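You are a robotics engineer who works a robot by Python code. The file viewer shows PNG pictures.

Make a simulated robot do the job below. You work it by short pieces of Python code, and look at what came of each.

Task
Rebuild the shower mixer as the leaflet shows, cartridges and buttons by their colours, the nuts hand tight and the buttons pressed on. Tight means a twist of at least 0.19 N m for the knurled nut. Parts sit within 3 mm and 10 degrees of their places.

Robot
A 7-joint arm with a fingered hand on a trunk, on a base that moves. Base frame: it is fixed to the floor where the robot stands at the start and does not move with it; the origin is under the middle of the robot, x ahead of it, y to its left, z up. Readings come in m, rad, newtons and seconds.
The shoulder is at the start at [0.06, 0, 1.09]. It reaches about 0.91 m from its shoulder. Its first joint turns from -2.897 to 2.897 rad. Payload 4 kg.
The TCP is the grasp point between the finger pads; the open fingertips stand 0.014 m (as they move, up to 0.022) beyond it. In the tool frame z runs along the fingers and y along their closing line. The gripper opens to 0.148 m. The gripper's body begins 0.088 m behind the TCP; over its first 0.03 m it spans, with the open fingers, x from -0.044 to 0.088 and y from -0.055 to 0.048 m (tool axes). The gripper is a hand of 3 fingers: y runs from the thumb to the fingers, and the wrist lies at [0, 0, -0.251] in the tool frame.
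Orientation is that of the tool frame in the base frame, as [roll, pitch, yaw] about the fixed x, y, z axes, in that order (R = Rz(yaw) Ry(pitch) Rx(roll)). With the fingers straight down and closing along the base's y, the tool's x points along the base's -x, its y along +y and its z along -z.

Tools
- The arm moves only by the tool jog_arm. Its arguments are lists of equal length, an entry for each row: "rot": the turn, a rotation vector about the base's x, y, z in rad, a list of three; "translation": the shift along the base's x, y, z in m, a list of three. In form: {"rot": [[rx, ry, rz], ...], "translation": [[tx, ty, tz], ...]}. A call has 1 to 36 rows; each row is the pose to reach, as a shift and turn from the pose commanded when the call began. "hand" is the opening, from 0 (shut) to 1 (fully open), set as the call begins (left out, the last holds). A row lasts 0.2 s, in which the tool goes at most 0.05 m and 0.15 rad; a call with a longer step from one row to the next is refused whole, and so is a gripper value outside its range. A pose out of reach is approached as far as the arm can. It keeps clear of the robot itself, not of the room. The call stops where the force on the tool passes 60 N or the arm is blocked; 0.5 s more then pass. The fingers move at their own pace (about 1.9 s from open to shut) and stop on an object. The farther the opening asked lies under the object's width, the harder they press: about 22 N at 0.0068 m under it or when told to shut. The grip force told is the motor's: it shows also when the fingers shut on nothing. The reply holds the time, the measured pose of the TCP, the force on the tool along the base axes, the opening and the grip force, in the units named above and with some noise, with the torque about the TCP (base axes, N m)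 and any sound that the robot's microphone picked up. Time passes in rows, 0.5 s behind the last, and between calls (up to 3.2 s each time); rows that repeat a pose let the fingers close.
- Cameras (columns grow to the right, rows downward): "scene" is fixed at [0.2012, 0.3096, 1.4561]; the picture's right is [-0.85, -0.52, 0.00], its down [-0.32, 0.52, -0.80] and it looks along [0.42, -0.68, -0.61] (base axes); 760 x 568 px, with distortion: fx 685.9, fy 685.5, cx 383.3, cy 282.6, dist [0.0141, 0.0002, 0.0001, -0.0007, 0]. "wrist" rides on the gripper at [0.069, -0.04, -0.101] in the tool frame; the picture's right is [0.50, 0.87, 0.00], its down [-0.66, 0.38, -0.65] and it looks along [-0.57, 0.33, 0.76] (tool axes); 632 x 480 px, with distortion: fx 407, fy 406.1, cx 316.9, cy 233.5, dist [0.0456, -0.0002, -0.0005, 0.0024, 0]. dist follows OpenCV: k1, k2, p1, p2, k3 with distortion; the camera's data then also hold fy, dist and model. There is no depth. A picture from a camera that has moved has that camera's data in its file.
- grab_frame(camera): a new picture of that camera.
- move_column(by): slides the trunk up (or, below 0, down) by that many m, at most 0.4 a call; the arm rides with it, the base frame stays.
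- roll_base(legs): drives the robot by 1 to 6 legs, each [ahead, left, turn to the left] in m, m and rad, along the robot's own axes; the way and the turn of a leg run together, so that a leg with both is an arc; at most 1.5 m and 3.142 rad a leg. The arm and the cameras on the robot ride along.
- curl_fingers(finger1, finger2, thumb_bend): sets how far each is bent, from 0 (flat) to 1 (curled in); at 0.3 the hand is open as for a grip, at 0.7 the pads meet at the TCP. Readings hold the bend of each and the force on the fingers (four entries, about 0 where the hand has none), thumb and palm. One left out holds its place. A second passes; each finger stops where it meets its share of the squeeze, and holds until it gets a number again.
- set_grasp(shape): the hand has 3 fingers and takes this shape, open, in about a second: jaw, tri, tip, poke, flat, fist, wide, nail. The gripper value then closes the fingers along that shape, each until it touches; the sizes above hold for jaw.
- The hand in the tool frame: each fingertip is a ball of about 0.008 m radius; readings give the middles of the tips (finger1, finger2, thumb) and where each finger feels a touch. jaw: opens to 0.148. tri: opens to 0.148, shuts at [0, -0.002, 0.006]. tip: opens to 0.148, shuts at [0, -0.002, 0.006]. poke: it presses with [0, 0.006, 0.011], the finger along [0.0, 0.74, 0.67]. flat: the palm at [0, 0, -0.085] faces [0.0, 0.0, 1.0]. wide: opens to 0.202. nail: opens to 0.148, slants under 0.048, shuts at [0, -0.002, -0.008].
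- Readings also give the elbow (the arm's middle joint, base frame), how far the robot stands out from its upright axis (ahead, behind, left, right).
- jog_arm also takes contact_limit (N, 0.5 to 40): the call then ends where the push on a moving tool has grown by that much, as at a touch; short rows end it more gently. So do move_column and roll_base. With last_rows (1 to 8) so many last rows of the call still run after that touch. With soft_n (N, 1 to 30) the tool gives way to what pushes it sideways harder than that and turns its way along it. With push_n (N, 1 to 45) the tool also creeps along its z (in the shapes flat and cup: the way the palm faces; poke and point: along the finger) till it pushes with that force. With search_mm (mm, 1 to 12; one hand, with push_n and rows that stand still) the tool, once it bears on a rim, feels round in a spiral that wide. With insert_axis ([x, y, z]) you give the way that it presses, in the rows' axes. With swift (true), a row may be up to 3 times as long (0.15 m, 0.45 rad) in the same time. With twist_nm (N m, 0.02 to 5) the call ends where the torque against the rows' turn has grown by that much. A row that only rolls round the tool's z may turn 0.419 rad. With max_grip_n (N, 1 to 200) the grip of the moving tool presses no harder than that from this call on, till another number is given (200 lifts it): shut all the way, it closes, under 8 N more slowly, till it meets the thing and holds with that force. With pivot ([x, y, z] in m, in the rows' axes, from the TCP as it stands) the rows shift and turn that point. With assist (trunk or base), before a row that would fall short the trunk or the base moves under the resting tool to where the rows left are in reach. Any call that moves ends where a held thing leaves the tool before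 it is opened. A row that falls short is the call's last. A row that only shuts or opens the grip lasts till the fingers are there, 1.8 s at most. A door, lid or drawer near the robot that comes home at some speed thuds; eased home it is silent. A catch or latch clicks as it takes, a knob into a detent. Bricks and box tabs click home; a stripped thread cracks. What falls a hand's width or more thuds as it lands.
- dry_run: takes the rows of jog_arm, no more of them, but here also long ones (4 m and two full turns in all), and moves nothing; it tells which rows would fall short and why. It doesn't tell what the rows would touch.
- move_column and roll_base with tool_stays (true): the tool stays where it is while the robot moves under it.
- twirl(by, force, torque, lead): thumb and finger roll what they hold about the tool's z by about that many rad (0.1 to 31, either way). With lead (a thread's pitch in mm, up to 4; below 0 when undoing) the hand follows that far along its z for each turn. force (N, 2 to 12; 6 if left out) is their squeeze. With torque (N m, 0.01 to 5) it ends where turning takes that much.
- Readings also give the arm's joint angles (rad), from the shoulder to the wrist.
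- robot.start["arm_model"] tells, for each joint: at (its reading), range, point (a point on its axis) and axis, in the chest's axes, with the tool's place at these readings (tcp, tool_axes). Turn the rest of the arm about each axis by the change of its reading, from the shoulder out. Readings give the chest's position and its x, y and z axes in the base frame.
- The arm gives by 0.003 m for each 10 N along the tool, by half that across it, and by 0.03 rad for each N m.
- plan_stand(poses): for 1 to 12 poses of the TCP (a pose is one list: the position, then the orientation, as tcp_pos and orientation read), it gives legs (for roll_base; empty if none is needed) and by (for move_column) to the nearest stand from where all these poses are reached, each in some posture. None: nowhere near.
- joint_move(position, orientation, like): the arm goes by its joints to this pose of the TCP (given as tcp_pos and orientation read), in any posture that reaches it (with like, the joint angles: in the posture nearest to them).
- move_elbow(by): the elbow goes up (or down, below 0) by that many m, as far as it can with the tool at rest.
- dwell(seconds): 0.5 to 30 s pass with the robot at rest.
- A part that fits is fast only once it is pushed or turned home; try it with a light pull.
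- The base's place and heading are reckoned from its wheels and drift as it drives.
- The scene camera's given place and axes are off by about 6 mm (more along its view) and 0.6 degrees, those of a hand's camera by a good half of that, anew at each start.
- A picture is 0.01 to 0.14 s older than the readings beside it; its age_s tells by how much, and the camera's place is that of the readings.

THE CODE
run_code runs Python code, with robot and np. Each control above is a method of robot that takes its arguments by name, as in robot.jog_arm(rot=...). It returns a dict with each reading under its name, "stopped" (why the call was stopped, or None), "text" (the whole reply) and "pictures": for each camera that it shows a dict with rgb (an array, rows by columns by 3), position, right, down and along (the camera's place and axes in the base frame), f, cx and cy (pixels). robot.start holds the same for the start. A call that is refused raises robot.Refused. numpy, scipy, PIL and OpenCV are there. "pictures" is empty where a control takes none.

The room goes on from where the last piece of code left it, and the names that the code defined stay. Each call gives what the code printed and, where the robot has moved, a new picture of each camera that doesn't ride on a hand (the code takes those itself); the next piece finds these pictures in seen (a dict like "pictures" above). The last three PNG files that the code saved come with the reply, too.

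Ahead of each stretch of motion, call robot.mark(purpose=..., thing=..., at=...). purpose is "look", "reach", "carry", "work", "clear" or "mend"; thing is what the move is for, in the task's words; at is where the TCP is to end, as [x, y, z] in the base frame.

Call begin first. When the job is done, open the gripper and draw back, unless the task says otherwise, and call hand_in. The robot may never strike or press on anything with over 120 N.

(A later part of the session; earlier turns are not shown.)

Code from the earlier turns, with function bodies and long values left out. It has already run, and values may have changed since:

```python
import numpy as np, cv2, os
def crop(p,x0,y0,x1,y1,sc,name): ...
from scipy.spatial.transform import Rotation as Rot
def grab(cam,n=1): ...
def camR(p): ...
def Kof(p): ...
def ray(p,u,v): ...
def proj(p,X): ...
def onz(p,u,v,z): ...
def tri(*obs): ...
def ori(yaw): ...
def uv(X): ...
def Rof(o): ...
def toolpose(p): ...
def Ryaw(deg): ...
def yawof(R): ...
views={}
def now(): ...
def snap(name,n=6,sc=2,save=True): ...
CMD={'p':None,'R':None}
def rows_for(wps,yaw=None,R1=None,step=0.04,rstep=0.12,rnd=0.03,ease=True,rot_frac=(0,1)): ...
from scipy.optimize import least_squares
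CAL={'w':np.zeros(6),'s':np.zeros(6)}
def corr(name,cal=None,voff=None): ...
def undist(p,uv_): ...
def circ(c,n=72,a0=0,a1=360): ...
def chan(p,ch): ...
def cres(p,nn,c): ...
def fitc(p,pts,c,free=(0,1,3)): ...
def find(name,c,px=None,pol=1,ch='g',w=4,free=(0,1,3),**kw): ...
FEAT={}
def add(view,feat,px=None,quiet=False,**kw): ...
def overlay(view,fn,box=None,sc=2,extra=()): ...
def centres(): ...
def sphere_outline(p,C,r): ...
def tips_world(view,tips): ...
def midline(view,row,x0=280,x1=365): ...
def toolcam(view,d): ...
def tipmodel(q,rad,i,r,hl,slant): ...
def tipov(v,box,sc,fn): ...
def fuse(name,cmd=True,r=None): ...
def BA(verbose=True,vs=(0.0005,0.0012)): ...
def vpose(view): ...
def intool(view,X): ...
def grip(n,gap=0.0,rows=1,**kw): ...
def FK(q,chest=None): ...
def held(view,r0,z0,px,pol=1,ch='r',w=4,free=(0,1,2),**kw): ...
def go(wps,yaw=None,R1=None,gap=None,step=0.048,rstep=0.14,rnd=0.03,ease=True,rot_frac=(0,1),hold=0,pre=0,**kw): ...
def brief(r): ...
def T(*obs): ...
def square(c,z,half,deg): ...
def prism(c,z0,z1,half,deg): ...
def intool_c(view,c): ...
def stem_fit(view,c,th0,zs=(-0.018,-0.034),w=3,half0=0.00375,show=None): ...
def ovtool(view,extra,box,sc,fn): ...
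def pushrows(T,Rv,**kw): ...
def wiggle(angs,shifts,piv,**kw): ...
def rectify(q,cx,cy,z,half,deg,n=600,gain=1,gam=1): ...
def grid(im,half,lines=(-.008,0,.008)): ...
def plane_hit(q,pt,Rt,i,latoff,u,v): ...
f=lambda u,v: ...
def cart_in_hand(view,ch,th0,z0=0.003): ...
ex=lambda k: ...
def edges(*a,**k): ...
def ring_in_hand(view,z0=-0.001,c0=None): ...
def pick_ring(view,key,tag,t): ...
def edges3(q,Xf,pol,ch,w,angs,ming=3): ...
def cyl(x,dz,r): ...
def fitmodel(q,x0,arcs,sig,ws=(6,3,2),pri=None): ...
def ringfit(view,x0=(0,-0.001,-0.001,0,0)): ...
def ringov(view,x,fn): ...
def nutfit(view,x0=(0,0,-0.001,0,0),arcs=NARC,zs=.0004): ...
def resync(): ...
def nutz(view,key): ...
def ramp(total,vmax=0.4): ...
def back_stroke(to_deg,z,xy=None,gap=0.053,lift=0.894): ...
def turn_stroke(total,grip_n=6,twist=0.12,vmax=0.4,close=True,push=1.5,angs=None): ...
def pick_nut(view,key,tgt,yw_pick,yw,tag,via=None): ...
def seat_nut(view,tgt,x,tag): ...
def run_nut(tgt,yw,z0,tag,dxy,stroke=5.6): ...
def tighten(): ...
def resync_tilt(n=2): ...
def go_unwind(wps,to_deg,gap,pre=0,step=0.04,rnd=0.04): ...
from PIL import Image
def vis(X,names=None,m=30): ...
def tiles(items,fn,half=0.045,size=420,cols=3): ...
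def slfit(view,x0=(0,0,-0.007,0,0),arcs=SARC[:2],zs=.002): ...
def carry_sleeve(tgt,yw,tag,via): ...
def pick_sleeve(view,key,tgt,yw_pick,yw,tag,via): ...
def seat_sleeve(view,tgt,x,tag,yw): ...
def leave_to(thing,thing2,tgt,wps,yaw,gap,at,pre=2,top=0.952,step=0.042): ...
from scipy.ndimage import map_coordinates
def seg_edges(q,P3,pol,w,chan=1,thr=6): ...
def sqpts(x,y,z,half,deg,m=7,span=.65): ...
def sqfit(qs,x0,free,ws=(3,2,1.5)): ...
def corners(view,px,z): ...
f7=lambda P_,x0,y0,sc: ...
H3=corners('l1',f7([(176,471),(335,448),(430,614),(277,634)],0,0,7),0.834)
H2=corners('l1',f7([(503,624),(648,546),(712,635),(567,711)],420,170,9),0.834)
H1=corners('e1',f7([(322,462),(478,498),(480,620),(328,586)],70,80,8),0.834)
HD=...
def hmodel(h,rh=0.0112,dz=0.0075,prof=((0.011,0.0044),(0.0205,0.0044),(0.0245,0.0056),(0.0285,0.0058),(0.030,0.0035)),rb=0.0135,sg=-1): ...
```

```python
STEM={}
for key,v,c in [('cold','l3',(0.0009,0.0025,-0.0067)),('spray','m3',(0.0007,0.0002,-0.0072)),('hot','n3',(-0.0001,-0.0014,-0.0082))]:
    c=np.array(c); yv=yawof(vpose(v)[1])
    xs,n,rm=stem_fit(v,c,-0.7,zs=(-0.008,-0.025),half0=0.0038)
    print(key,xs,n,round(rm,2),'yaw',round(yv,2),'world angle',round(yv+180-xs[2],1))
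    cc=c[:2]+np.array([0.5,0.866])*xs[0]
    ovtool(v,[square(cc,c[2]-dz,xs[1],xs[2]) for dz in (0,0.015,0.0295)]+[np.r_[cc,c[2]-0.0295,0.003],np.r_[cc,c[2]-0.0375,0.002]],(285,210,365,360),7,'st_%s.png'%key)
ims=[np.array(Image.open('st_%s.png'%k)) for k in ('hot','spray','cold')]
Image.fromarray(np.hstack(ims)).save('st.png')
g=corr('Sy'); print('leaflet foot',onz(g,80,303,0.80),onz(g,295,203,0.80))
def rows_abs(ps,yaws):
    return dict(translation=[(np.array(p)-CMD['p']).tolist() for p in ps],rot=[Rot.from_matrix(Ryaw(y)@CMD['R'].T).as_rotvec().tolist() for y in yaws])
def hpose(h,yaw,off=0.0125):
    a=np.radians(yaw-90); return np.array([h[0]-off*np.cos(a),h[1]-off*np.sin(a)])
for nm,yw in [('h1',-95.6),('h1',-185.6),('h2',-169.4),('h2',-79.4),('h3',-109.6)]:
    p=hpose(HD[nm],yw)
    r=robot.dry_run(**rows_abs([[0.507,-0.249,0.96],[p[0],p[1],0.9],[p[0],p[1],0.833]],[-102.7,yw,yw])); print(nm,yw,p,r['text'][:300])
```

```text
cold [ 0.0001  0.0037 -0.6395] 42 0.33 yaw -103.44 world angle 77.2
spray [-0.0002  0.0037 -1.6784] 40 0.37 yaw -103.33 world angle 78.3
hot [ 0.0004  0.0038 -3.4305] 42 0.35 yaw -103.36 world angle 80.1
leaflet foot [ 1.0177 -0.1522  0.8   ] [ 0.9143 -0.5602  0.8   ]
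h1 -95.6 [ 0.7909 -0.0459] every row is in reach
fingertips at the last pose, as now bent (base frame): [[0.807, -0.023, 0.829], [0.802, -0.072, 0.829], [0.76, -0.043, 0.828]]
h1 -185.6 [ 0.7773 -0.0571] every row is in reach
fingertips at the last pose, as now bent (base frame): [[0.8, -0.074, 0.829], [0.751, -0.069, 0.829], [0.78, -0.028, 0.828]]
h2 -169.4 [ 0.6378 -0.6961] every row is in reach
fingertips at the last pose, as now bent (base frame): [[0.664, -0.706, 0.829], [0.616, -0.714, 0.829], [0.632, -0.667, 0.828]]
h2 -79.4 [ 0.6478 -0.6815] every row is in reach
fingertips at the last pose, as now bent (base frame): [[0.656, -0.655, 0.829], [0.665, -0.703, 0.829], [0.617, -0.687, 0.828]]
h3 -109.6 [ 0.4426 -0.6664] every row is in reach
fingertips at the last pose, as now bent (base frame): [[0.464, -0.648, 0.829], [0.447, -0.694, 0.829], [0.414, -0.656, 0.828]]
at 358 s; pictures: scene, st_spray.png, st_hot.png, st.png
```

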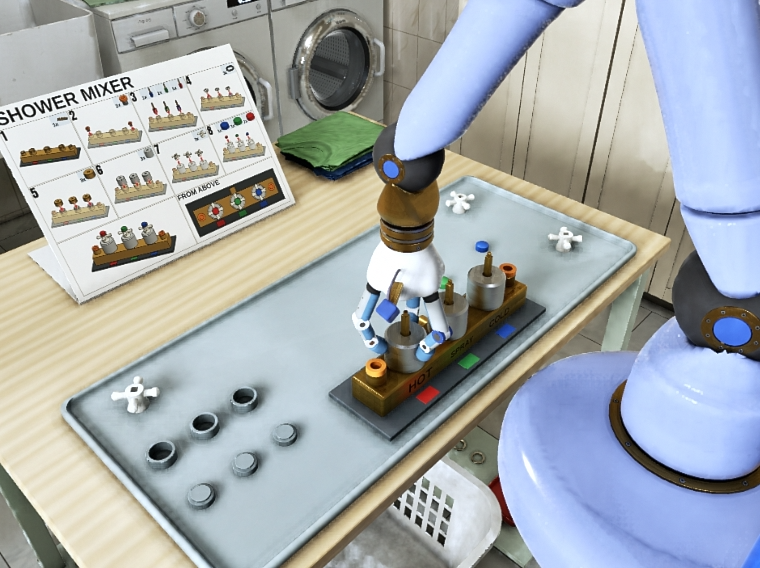

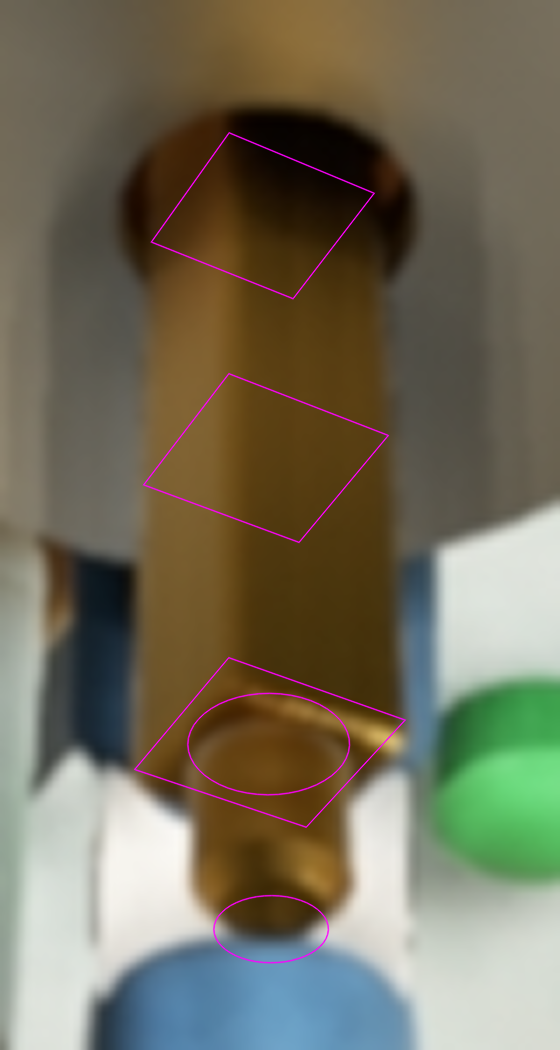

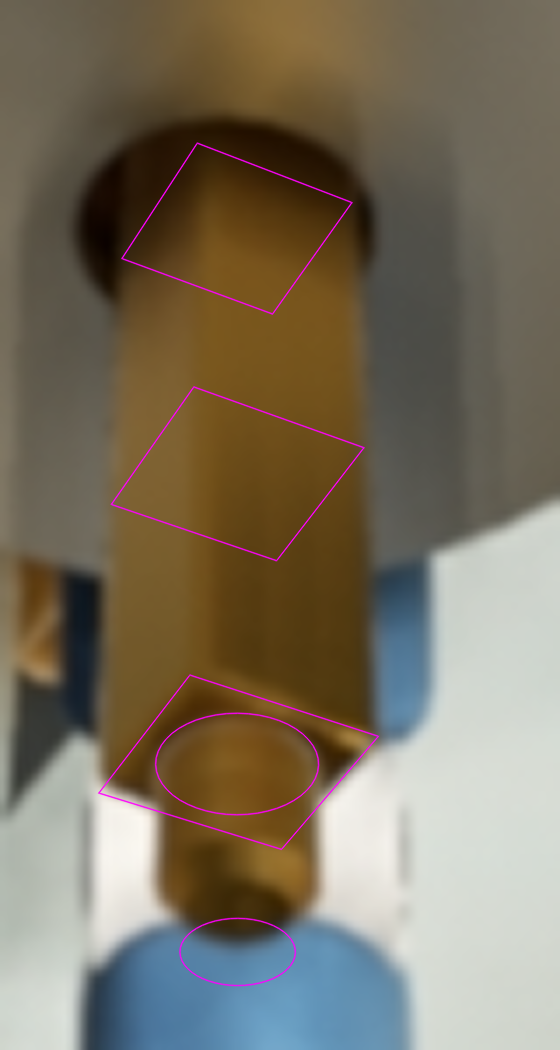

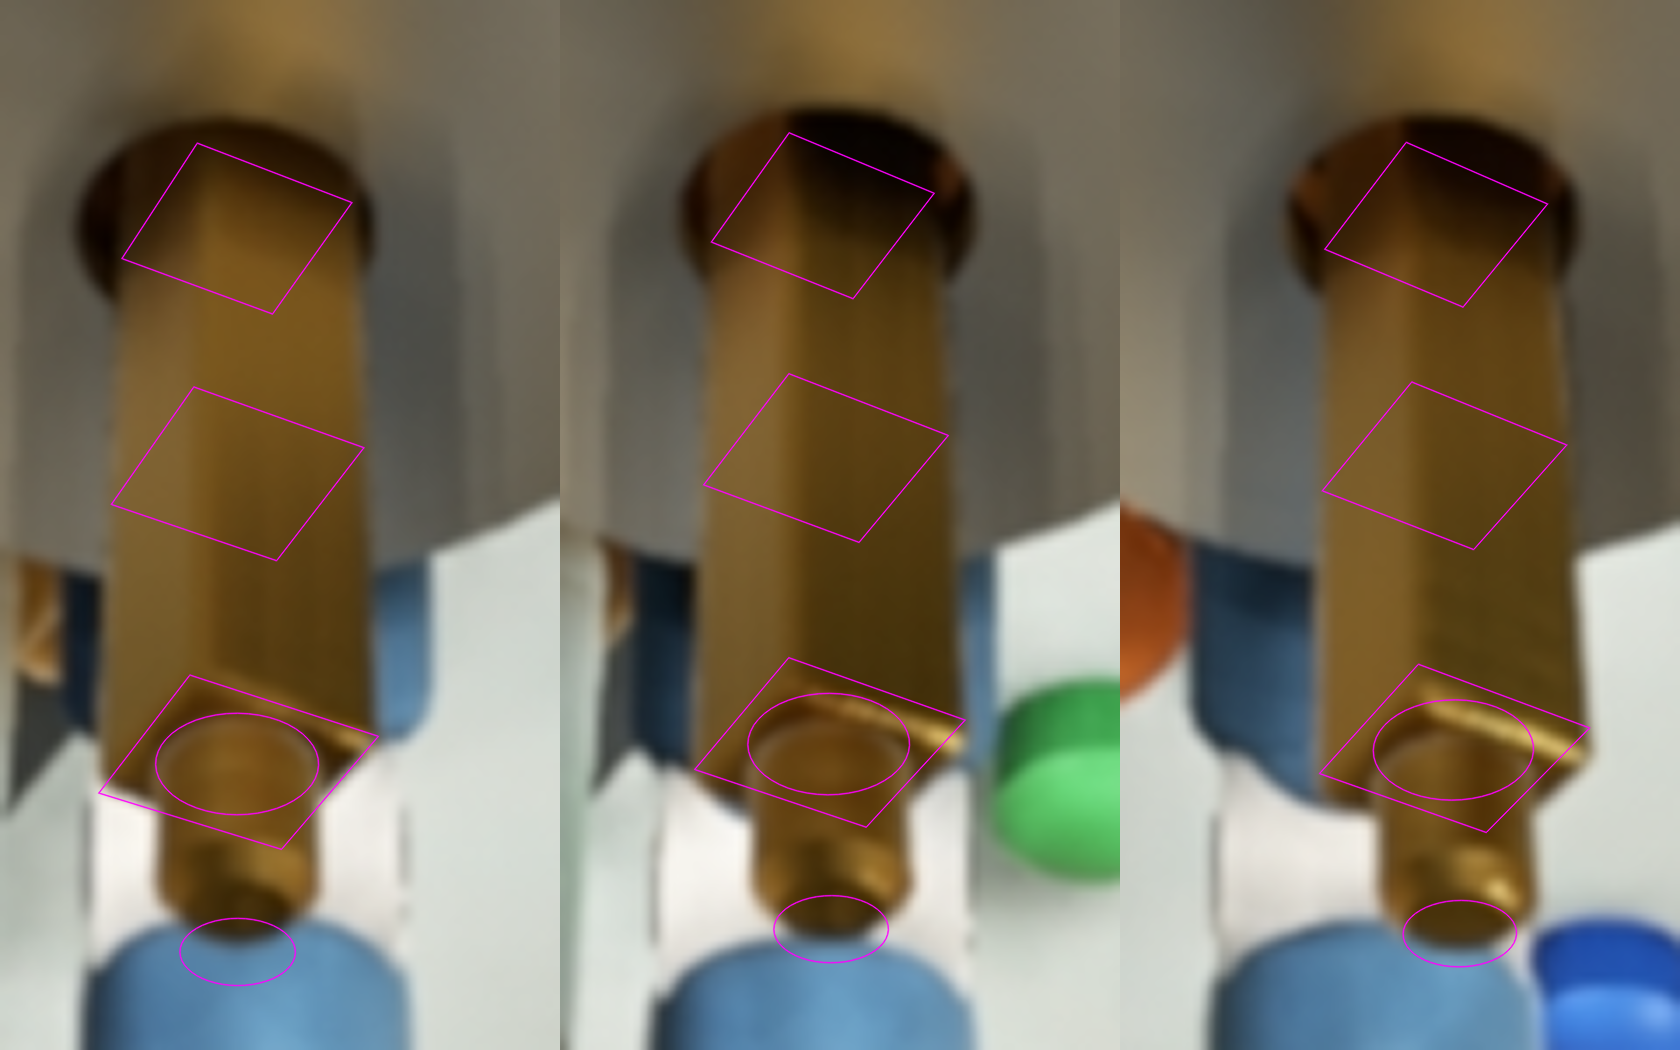

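```python
yw=-95.0; p=hpose(HD['h1'],yw)
p0=CMD['p'].copy()
robot.mark(purpose='clear',thing='chrome sleeve',at=[float(p0[0]),float(p0[1]),0.952])
r=go([[p0[0],p0[1],0.952]],gap=0.066,pre=2,step=0.03)
robot.mark(purpose='reach',thing='cross handle',at=[float(p[0]),float(p[1]),0.833])
r=go([[0.56,-0.212,0.962],[p[0]-0.03,p[1]-0.02,0.925],[p[0],p[1],0.868]],yaw=yw,gap=0.062,step=0.042,rnd=0.05)
snap('o1'); fuse('o1')
h=sqfit([corr('o1')],HD['h1'],(0,1,3,4),ws=(6,3,1.5)); print(h, intool('o1',h[0]))
PROF=((0.011,0.0047),(0.0205,0.0047),(0.025,0.0062),(0.0282,0.0035))
overlay('o1','o.png',(180,60,400,280),5,hmodel(h[0],rh=0.011,dz=0.008,prof=PROF,rb=0.013))
```

```text
t 360.7 tcp [ 0.5068 -0.2503  0.9517] cmd [ 0.5073 -0.2492  0.952 ] yaw -103.4 tilt [0.0006 0.0005] F [-0.3, -0.9, 0.5] T [-0.01, 0.0, 0.01] gap 0.0647 grip 0.0 [0.0, 0.0, 0.1, 0.1, 0.0, 0.0]
   | joints allow a turn about the tool's z of: [2.967, -3.316]
t 363.5 tcp [ 0.7916 -0.0459  0.8668] cmd [ 0.791  -0.0458  0.868 ] yaw -95.4 tilt [-0.0012  0.0001] F [-0.1, -0.3, -0.3] T [-0.02, 0.01, -0.02] gap 0.0608 grip 0.0 [0.1, 0.0, 0.0, 0.0, 0.0, 0.0]
   | joints allow a turn about the tool's z of: [2.793, -3.665]
(array([ 0.7786, -0.0437,  0.835 ,  0.0042, 39.2253]), [28], 0.09) [ 0.001  -0.0129  0.0322]
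at 363 s; pictures: scene, w_o1.png, o.png
```

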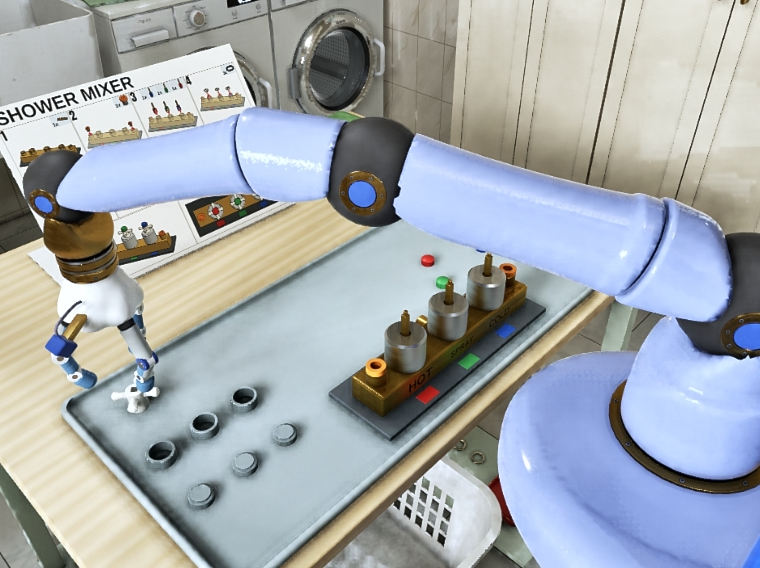

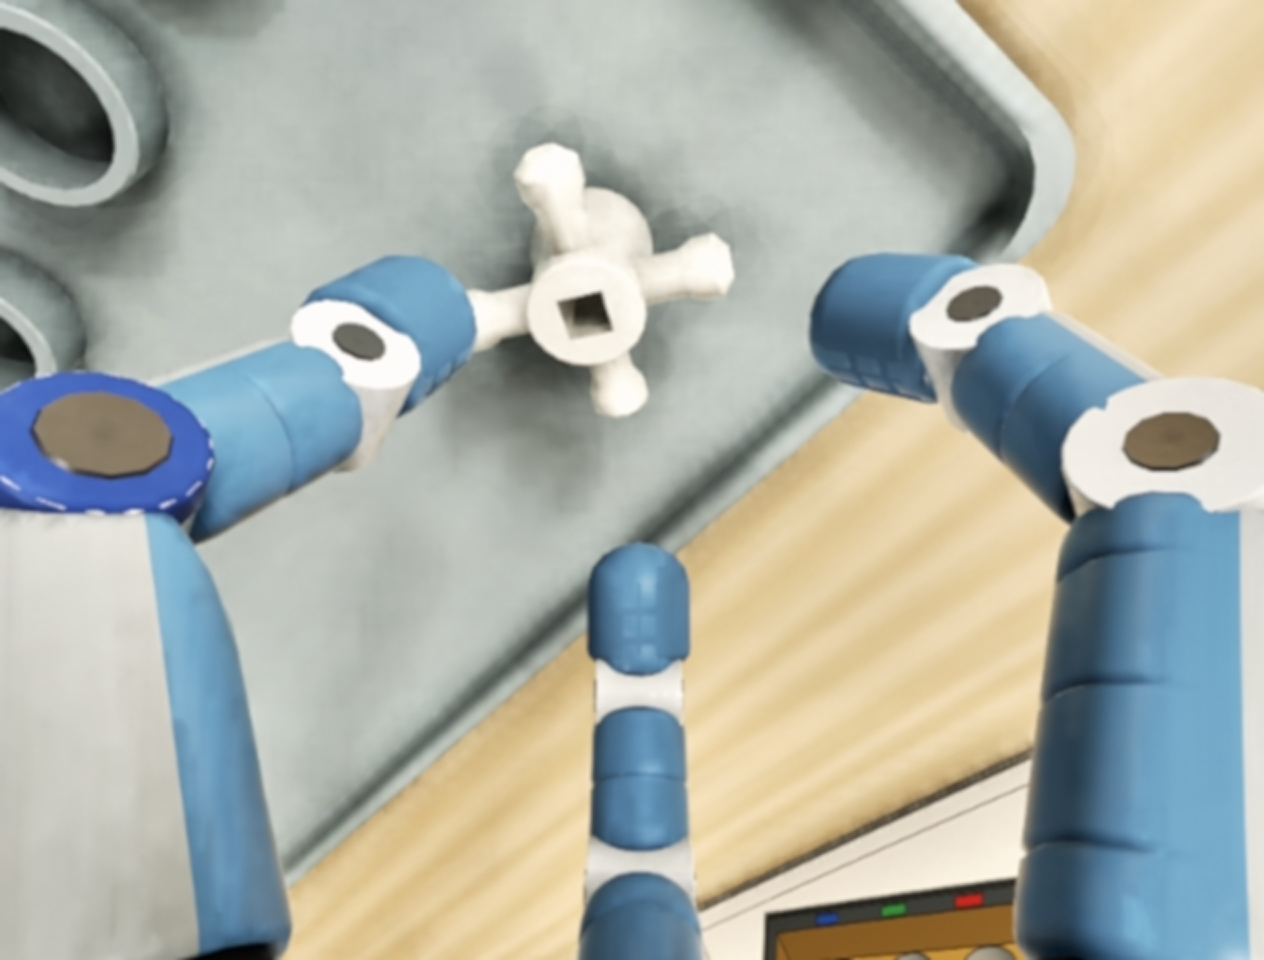

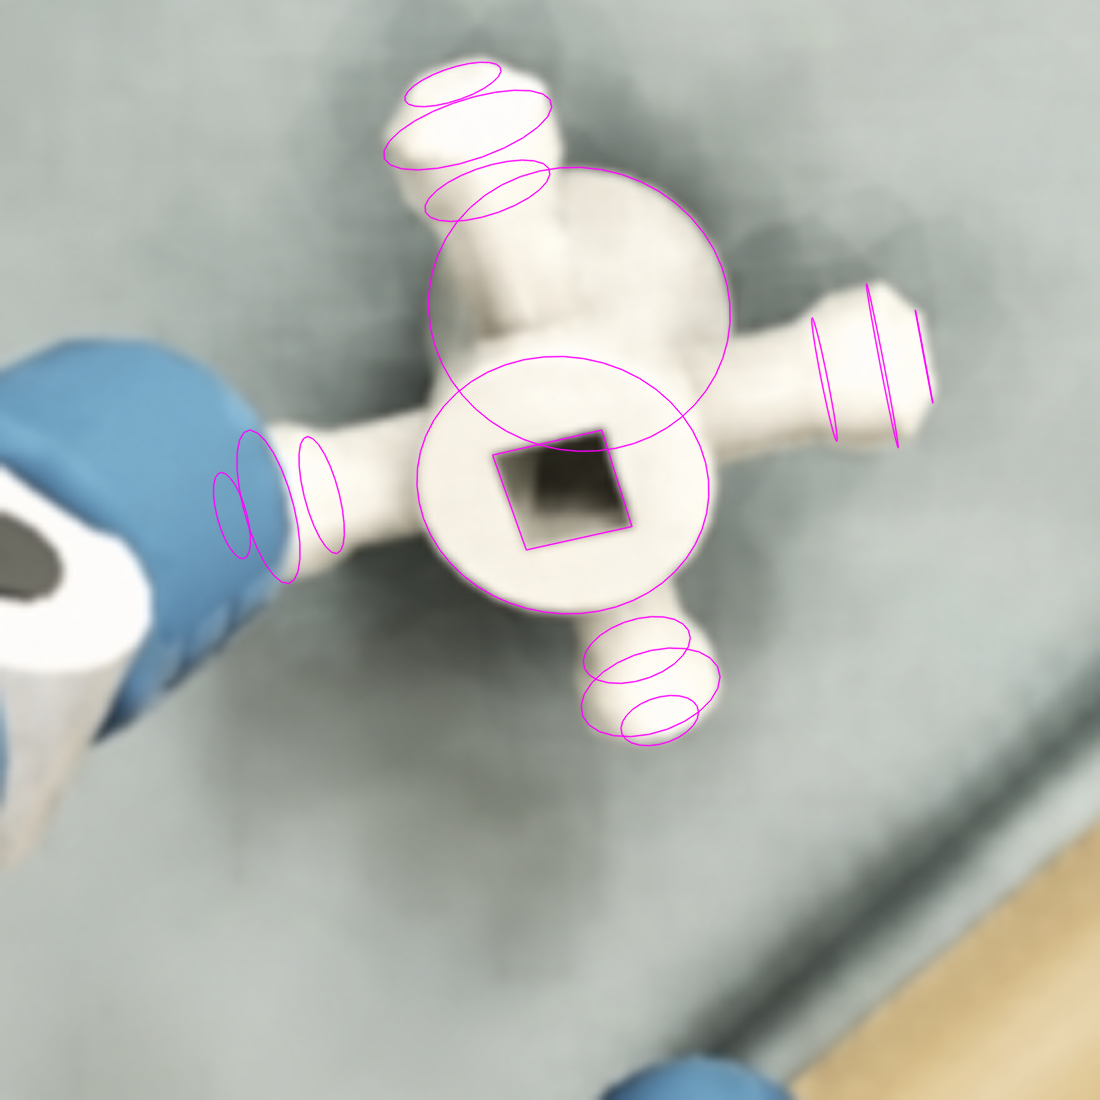

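```python
def down_handle(view,h,yw,want=(0.0,-0.0122,-0.0025)):
    e=intool(view,h)-np.array(want); p=CMD['p']+CMD['R']@e; print(e,p)
    assert np.abs(e[:2]).max()<0.004 and abs(p[2]-0.8325)<0.003
    p[2]=0.5*(p[2]+0.8325)
    r=go([p],step=0.012,yaw=yw)
    return grip(7)
r=down_handle('o1',h[0],-95.2)
snap('o2'); fuse('o2')
```

```text
[ 0.001  -0.0007  0.0347] [ 0.7903 -0.0448  0.8333]
t 364.6 tcp [ 0.7903 -0.0454  0.831 ] cmd [ 0.7903 -0.0448  0.8329] yaw -95.5 tilt [-0.0001 -0.001 ] F [1.0, 1.0, 0.2] T [0.02, -0.03, 0.01] gap 0.0608 grip 0.0 [0.1, 0.0, 0.0, 0.0, 0.0, 0.0]
   | joints allow a turn about the tool's z of: [2.793, -3.665]
t 365.9 tcp [ 0.7902 -0.0454  0.8311] cmd [ 0.7903 -0.0448  0.8329] yaw -95.5 tilt [ 0.     -0.0013] F [-0.1, -1.0, -0.4] T [-0.01, -0.02, -0.02] gap 0.0427 grip 6.8 [5.2, 5.2, 0.0, 0.0, 5.9, 0.0]
   | mean force: [-0.03, 0.28, 0.01]
   | touch: [[0.0199, 0.0102, 0.0059], [-0.0209, 0.0115, 0.0059], [-0.0006, -0.0226, 0.006]]
   | joints allow a turn about the tool's z of: [2.793, -3.665]
[[0.0242, 0.0144, 0.006], [-0.0246, 0.0146, 0.006], [0.0003, -0.0294, 0.0055]]
at 366 s; pictures: scene, w_o2.png
```

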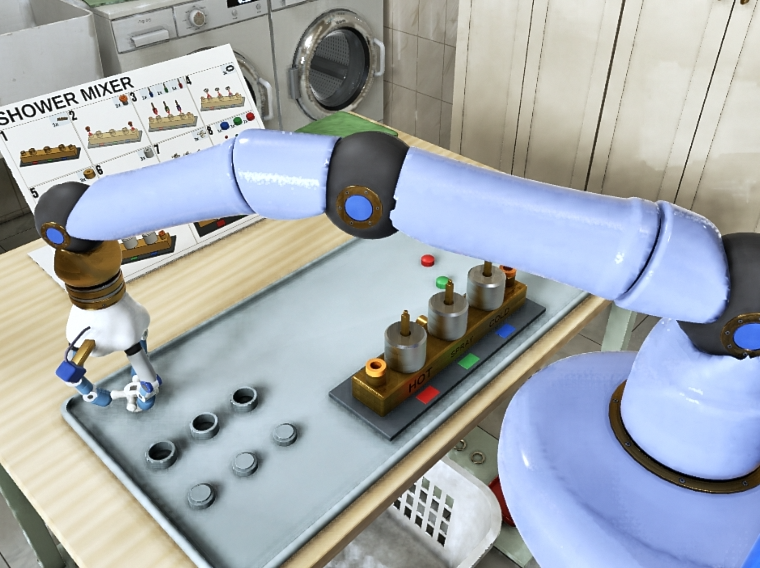

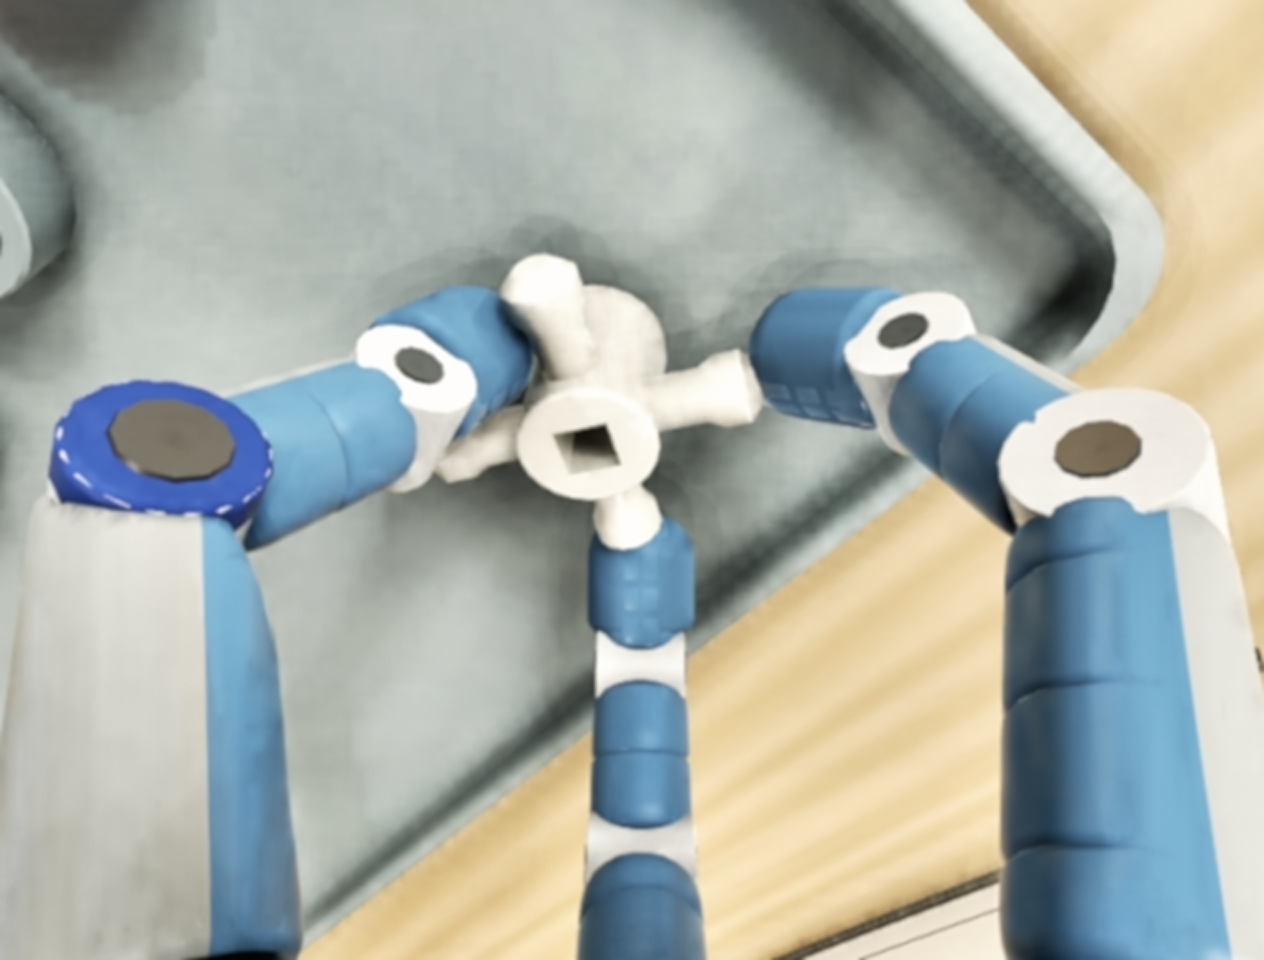

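```python
def cpts(r,dz,angs):
    A=np.radians(np.array(angs,float)); n=np.c_[np.cos(A),np.sin(A),0*A]; t=np.c_[-np.sin(A),np.cos(A),0*A]; p=r*n+[0,0,dz]
    return np.stack([p,p+1e-3*n,p+1e-3*t],1)
HP=dict(rh=0.011,rb=0.013,H=0.0295,half=0.0042)
def hparts(x,hp):
    R=cv2.Rodrigues(np.array([x[3],x[4],0.]))[0]
    parts=[(sqpts(0,0,0,hp['half'],x[5]),1),(cpts(hp['rh'],0,np.r_[np.arange(75,112,4),np.arange(160,205,4),np.arange(250,262,4)]),-1),(cpts(hp['rb'],hp['H'],np.arange(-30,32,3.)),-1)]
    return [(P_@R.T+x[:3],pol) for P_,pol in parts]
def hfit(view,x0,sig=(.01,.01,.0005,.05,.05,30),hp=HP,ws=(5,3,1.5),pri=None,chan=0,show=None):
    q=toolcam(view,CAL['w']); x=np.array(x0,float); pri=np.array(x0 if pri is None else pri,float); sig=np.array(sig)
    for w in ws:
        E=[seg_edges(q,P_,pol,w,chan=chan,thr=3) for P_,pol in hparts(x,hp)]
        def f(x): return np.concatenate([((proj(q,P_[e[:,0].astype(int),0])-e[:,1:3])*e[:,3:]).sum(1) for (P_,pol),e in zip(hparts(x,hp),E) if len(e)]+[(x-pri)/sig])
        s=least_squares(f,x,loss='soft_l1',f_scale=.25,x_scale=[1e-3]*3+[.03,.03,5]); x=s.x
    R=cv2.Rodrigues(np.array([x[3],x[4],0.]))[0]; base=x[:3]+R@[0,0,hp['H']]
    if show:
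        M=[m@R.T+x[:3] for m in hmodel([0,0,0,hp['half'],x[5]],rh=hp['rh'],dz=0.008,prof=PROF,rb=hp['rb'],sg=1)]
        x0_,y0_,sc=200,100,5; ovtool(view,M,(x0_,y0_,400,300),sc,show); im=np.array(Image.open(show))
        for e in E:
            for u in e[:,1:3]: cv2.circle(im,tuple(np.round((u-[x0_,y0_]+.5)*sc-.5).astype(int).tolist()),2,(0,200,0),-1)
        Image.fromarray(im).save(show)
    return x,base,[len(e) for e in E],round(float(s.fun[:-6].std()),2)
ztop=vpose('o2')[0][2]-0.835; print(ztop)
print(hfit('o2',[0,-0.0105,-0.0033,0,0,45],show='o.png'))
print(hfit('o2',[0,-0.0105,-0.0033,0,0,45],sig=(.01,.01,.005,.002,.002,30)))
print('on tray',hfit('o1',[0.001,-0.0129,0.0322,0,0,45]))
```

```text
-0.003291448865224589
(array([-0.001 , -0.0095, -0.0034,  0.0009,  0.0082, 44.981 ]), array([-0.0008, -0.0096,  0.0261]), [28, 24, 21], 0.27)
(array([-0.0006, -0.0097, -0.0039, -0.    ,  0.0003, 44.8878]), array([-0.0006, -0.0097,  0.0256]), [28, 24, 21], 0.3)
on tray (array([ 0.001 , -0.0129,  0.0322, -0.0009, -0.0039, 45.4588]), array([ 0.0009, -0.0128,  0.0617]), [28, 25, 21], 0.25)
at 366 s; pictures: o.png
```

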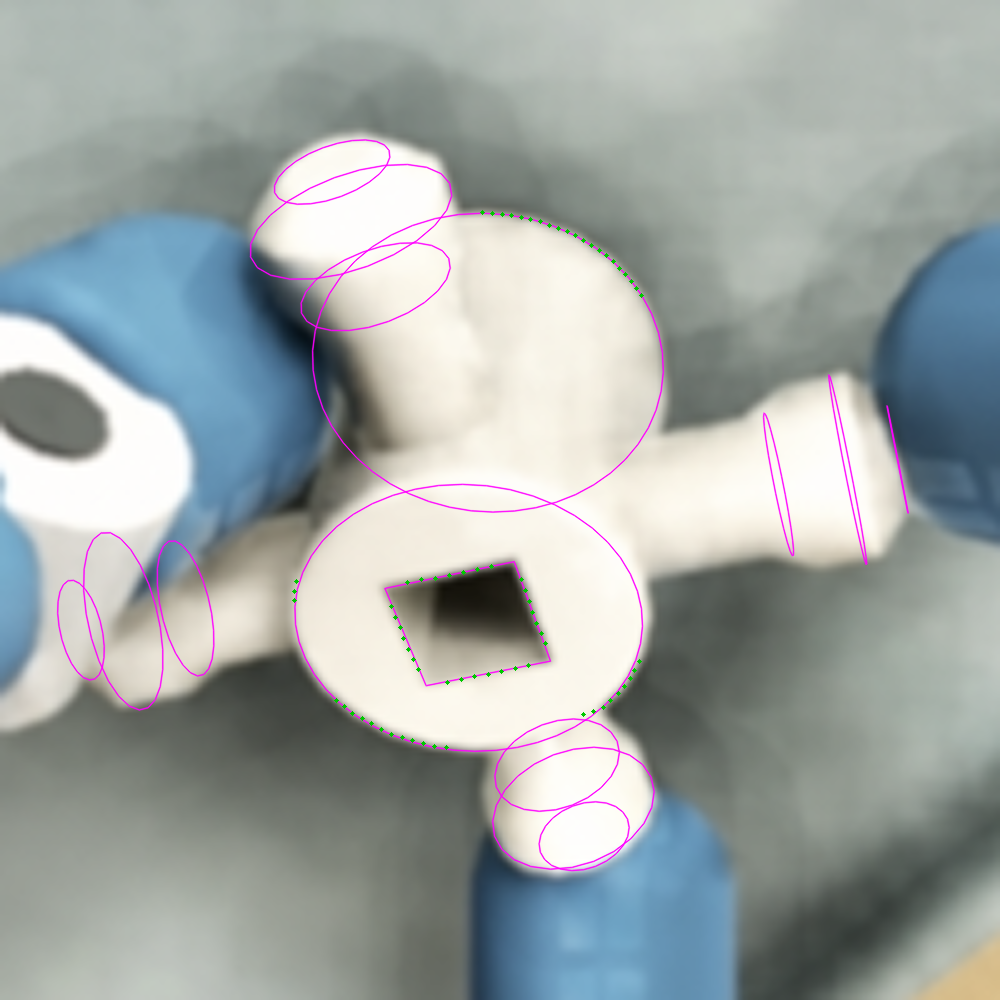

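```python
SA={'hot':78.5,'spray':78.0,'cold':77.3}
def carry_handle(tgt,x,base,tag,via):
    p=CMD['p'].copy(); t=FEAT[tgt]; yw=SA[tgt]+x[5]-270+0.6
    off=Ryaw(yw-0.6)@np.array([base[0],base[1],0])
    robot.mark(purpose='carry',thing='cross handle',at=[float(t[0]-off[0]),float(t[1]-off[1]),0.921])
    r=go([[p[0],p[1],0.89],via,[t[0]-off[0],t[1]-off[1],0.971]],yaw=yw,rnd=0.05,step=0.04,max_grip_n=10,rot_frac=(0.12,0.95))
    snap(tag); fuse(tag); return yw,hfit(tag,x,show='o.png')
x,base,_,_=hfit('o2',[0,-0.0105,-0.0036,0,0,45])
yw,hb=carry_handle('hot',x,base,'o3',[0.60,-0.19,0.974]); print(yw,hb)
```

```text
t 369.2 tcp [ 0.5108 -0.2563  0.97  ] cmd [ 0.5121 -0.2565  0.971 ] yaw -146.6 tilt [0.0046 0.001 ] F [0.2, -0.6, -1.7] T [-0.03, 0.01, 0.02] gap 0.0415 grip 10.3 [8.0, 7.8, 0.0, 0.0, 9.3, 0.1]
   | touch: [[0.0197, 0.0101, 0.0062], [-0.0209, 0.0112, 0.0051], [-0.0025, -0.023, 0.006]]
   | joints allow a turn about the tool's z of: [2.094, -4.014]
-145.93089017772655 (array([-0.0013, -0.0098, -0.0035, -0.0023,  0.0095, 43.2163]), array([-0.0011, -0.0098,  0.026 ]), [28, 22, 21], 0.24)
at 369 s; pictures: scene, w_o3.png, o.png
```

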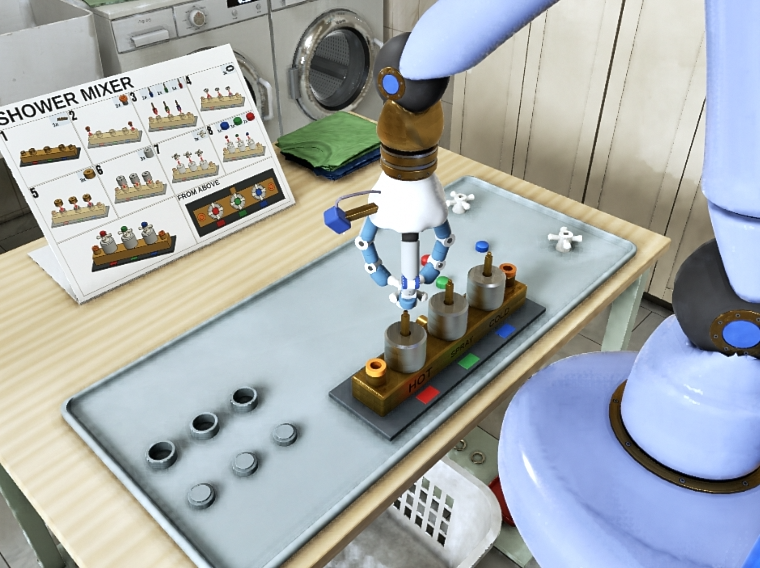

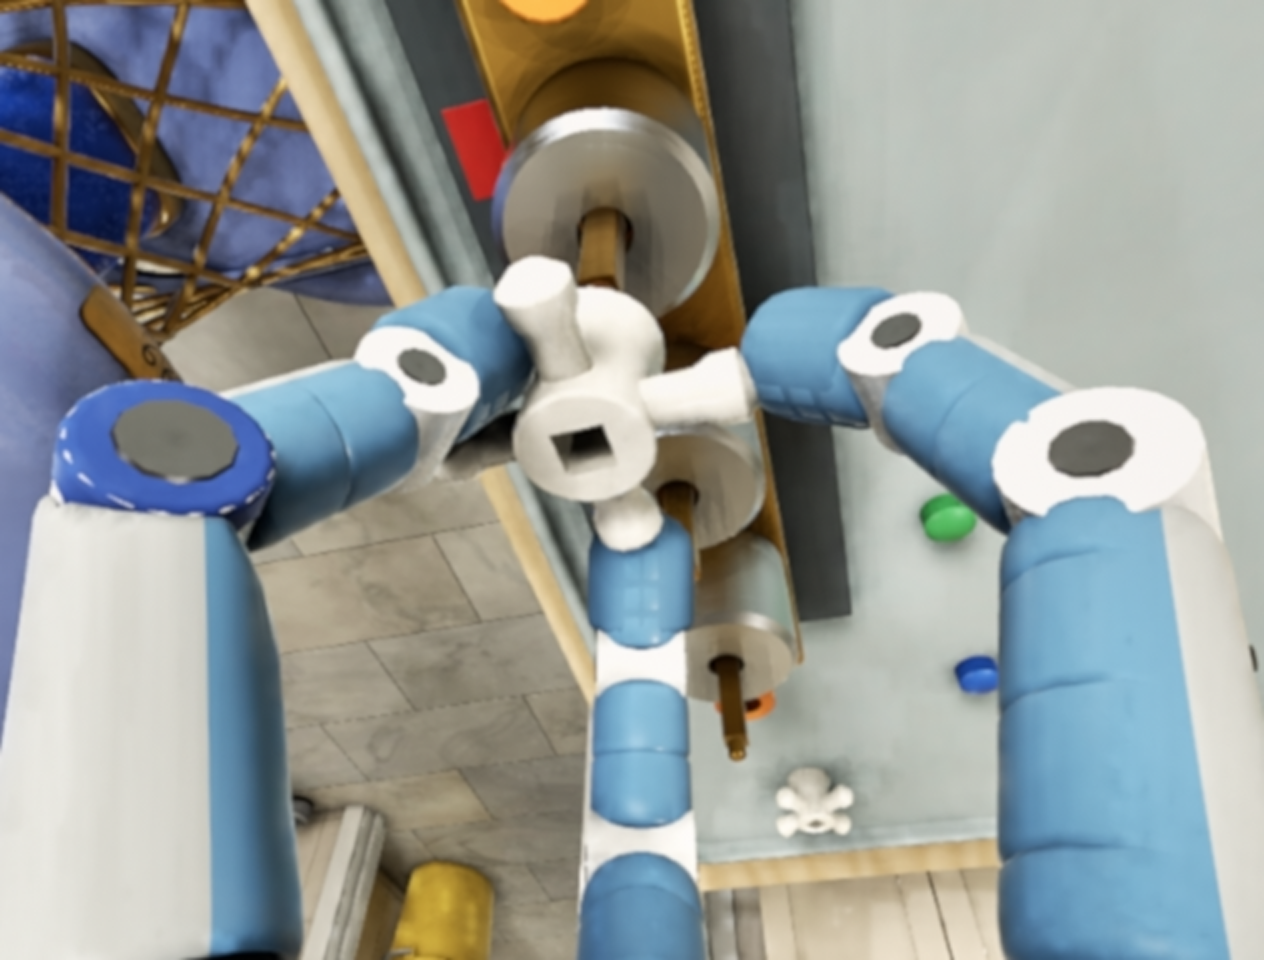

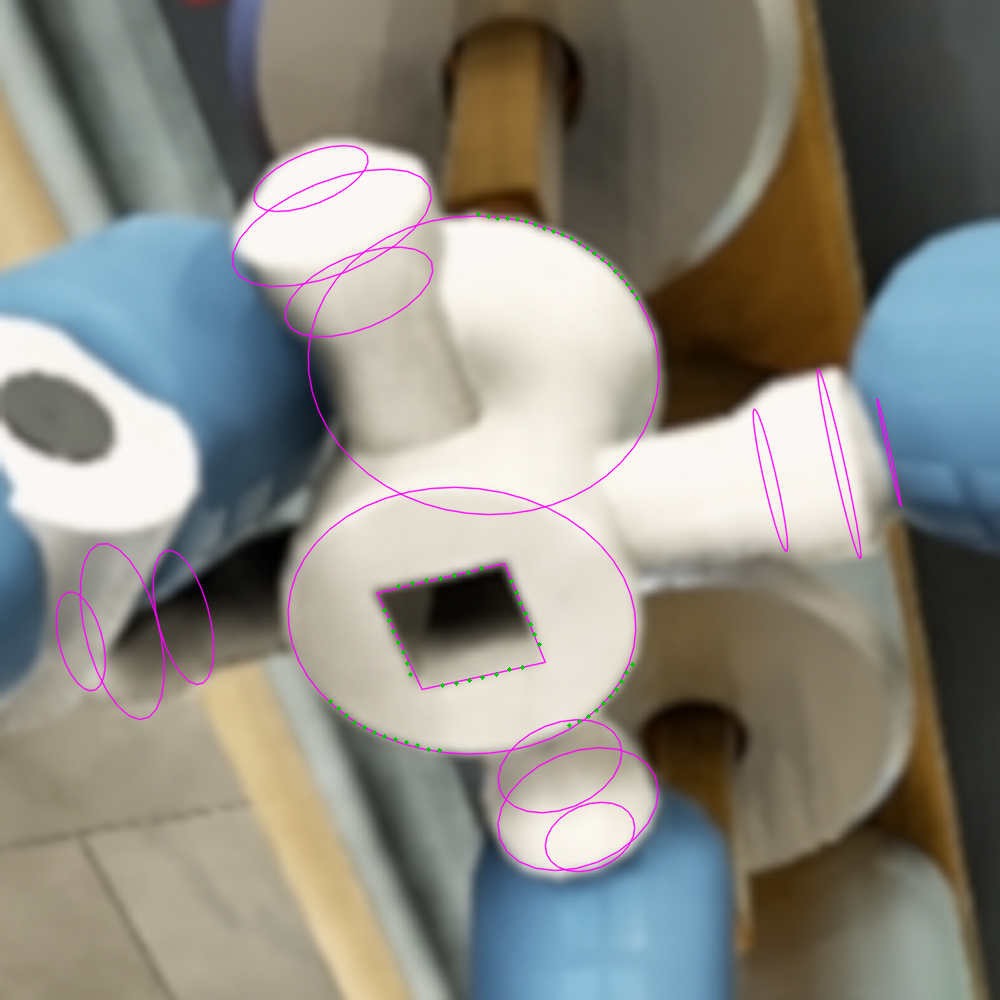

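```python
def stem_in_tool(view,tgt,show='o.png'):
    t=FEAT[tgt]; yv=yawof(vpose(view)[1])
    e1=intool(view,np.r_[t[:2],0.895])
    c,pts,e=find(view,[t[0],t[1],0.895,0.0235],pol=1,ch='g',a0=yv+210-70,a1=yv+210+70,free=(0,1),w=3)
    c2,pts2,e2=find(view,[t[0],t[1],0.895,0.0066],pol=1,ch='b',a0=yv+210-110,a1=yv+210+110,free=(0,1),w=3)
    a,b=intool(view,c),intool(view,c2); print('pose',e1,'rim',a,len(pts),'hole',b,len(pts2))
    th0=(yv+180-SA[tgt])%90
    xs,n,rm=stem_fit(view,b,th0,zs=(-0.008,-0.024),half0=0.0038,w=2); print('stem',xs,n,round(rm,2),'expected',th0)
    cc=b[:2]+np.array([0.5,0.866])*xs[0]
    if show: ovtool(view,[square(cc,b[2]-dz,0.0038,xs[2]) for dz in (0,0.015,0.030)]+[np.r_[b,0.0066],np.r_[a,0.0235]],(240,40,370,170),8,show)
    return e1,a,b,cc,xs[2],th0
S_=stem_in_tool('o3','hot'); print(S_[3]-hb[1][:2])
```

```text
pose [-0.0001 -0.0088  0.0753] rim [-0.0009 -0.0089  0.0753] 40 hole [-0.0008 -0.0091  0.0753] 60
stem [-0.0001  0.0039 47.1533] 39 0.21 expected 45.191004569755705
[0.0002 0.0006]
at 369 s; pictures: o.png
```

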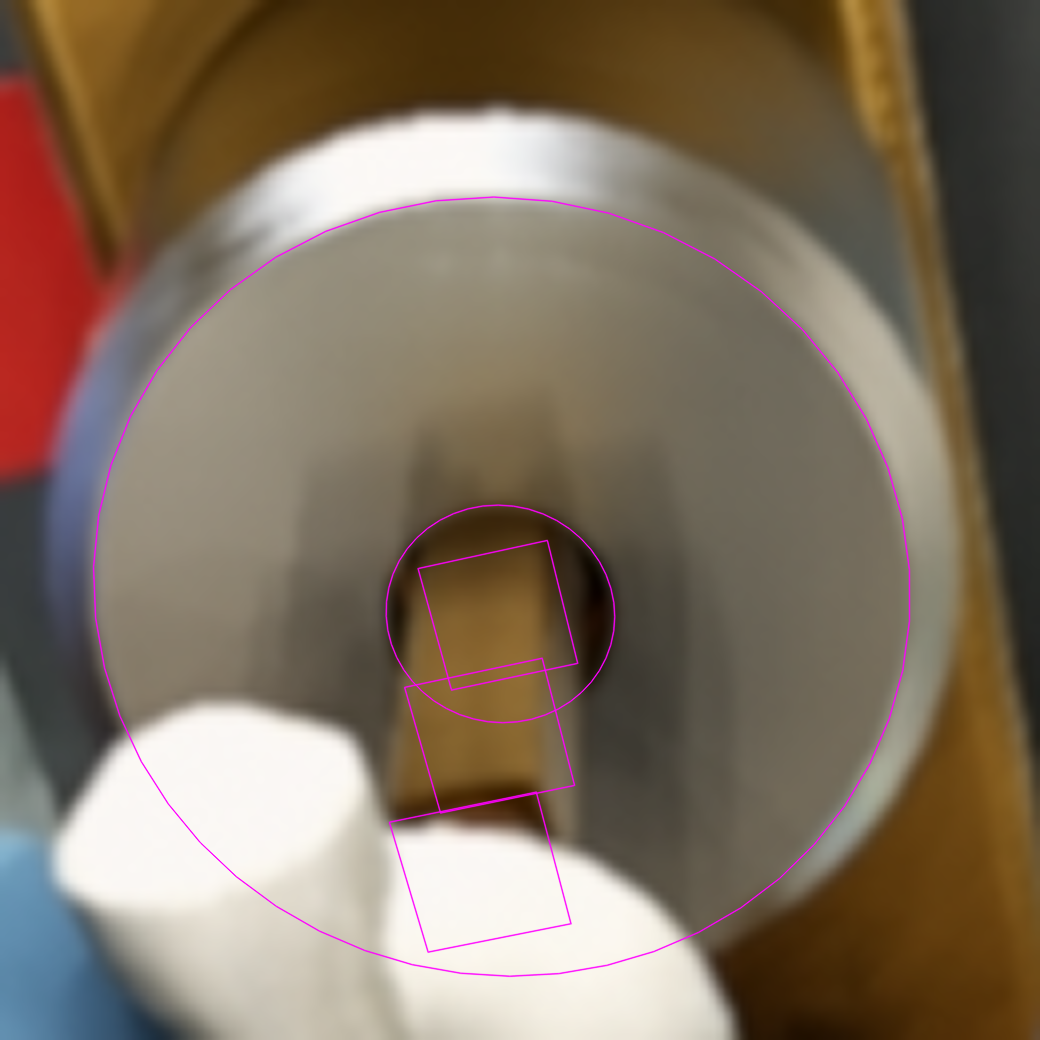

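```python
def seat_handle(view,tgt,hb,S_,tag,bias=np.zeros(2)):
    x,base=hb[0],hb[1]; e1,a,b,cc,th,th0=S_
    tgt_t=0.8*cc+0.2*e1[:2]+bias; tha=0.5*(th+th0) if abs(th-th0)<5 else th0
    dpsi=x[5]-tha; print('dpsi',dpsi,'shift',tgt_t-base[:2]); assert abs(dpsi)<8 and np.abs(tgt_t-base[:2]).max()<0.003
    W=CMD['p']+CMD['R']@np.r_[tgt_t,0]; yw=yawof(CMD['R'])+dpsi
    p=W-Ryaw(yw)@np.r_[base[:2],0]; zt=0.895+base[2]
    r=go([[p[0],p[1],0.9315+base[2]+0.004]],yaw=yw,step=0.006)
    r=go([[p[0],p[1],zt-0.004]],step=0.004,ease=False,contact_limit=3.5)
    snap(tag); fuse(tag,False); h2_=hfit(tag,x); pt,Rt=vpose(tag); print(h2_,'top',pt+Rt@h2_[0][:3]); return r,h2_
r,h2_=seat_handle('o3','hot',hb,S_,'o4')
```

```text
dpsi -2.9558237388047317 shift [0.0004 0.0007]
t 370.0 tcp [ 0.5115 -0.258   0.9607] cmd [ 0.5124 -0.2572  0.9615] yaw -149.5 tilt [0.0039 0.0028] F [-0.1, 0.6, -0.6] T [0.01, 0.03, -0.03] gap 0.0415 grip 10.1 [8.0, 8.5, 0.0, 0.0, 10.3, 0.0]
   | touch: [[0.0198, 0.0103, 0.0057], [-0.0209, 0.0111, 0.0047], [-0.001, -0.0233, 0.0062]]
   | joints allow a turn about the tool's z of: [2.094, -4.014]
t 373.1 tcp [ 0.512  -0.2567  0.9211] cmd [ 0.5124 -0.2572  0.9211] yaw -149.5 tilt [0.0028 0.0021] F [-0.2, -0.6, 0.3] T [-0.02, 0.02, 0.03] gap 0.0382 grip 9.4 [5.2, 8.7, 0.1, 0.0, 11.1, 0.0]
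   | touch: [[0.0179, 0.0094, 0.0051], [-0.0204, 0.0102, 0.0049], [-0.0007, -0.0247, 0.0047]]
   | joints allow a turn about the tool's z of: [2.967, -5.061]
   | stopped in row 12: the force on the tool changed by as much as was asked; the commanded pose now lies on the row's line, as far along as the tool got
(array([-0.0023, -0.0112, -0.0041, -0.0049, -0.0036, 42.9248]), array([-0.0024, -0.011 ,  0.0254]), [23, 19, 21], 0.32) top [ 0.5044 -0.2483  0.9252]
at 373 s; pictures: scene, w_o4.png
```

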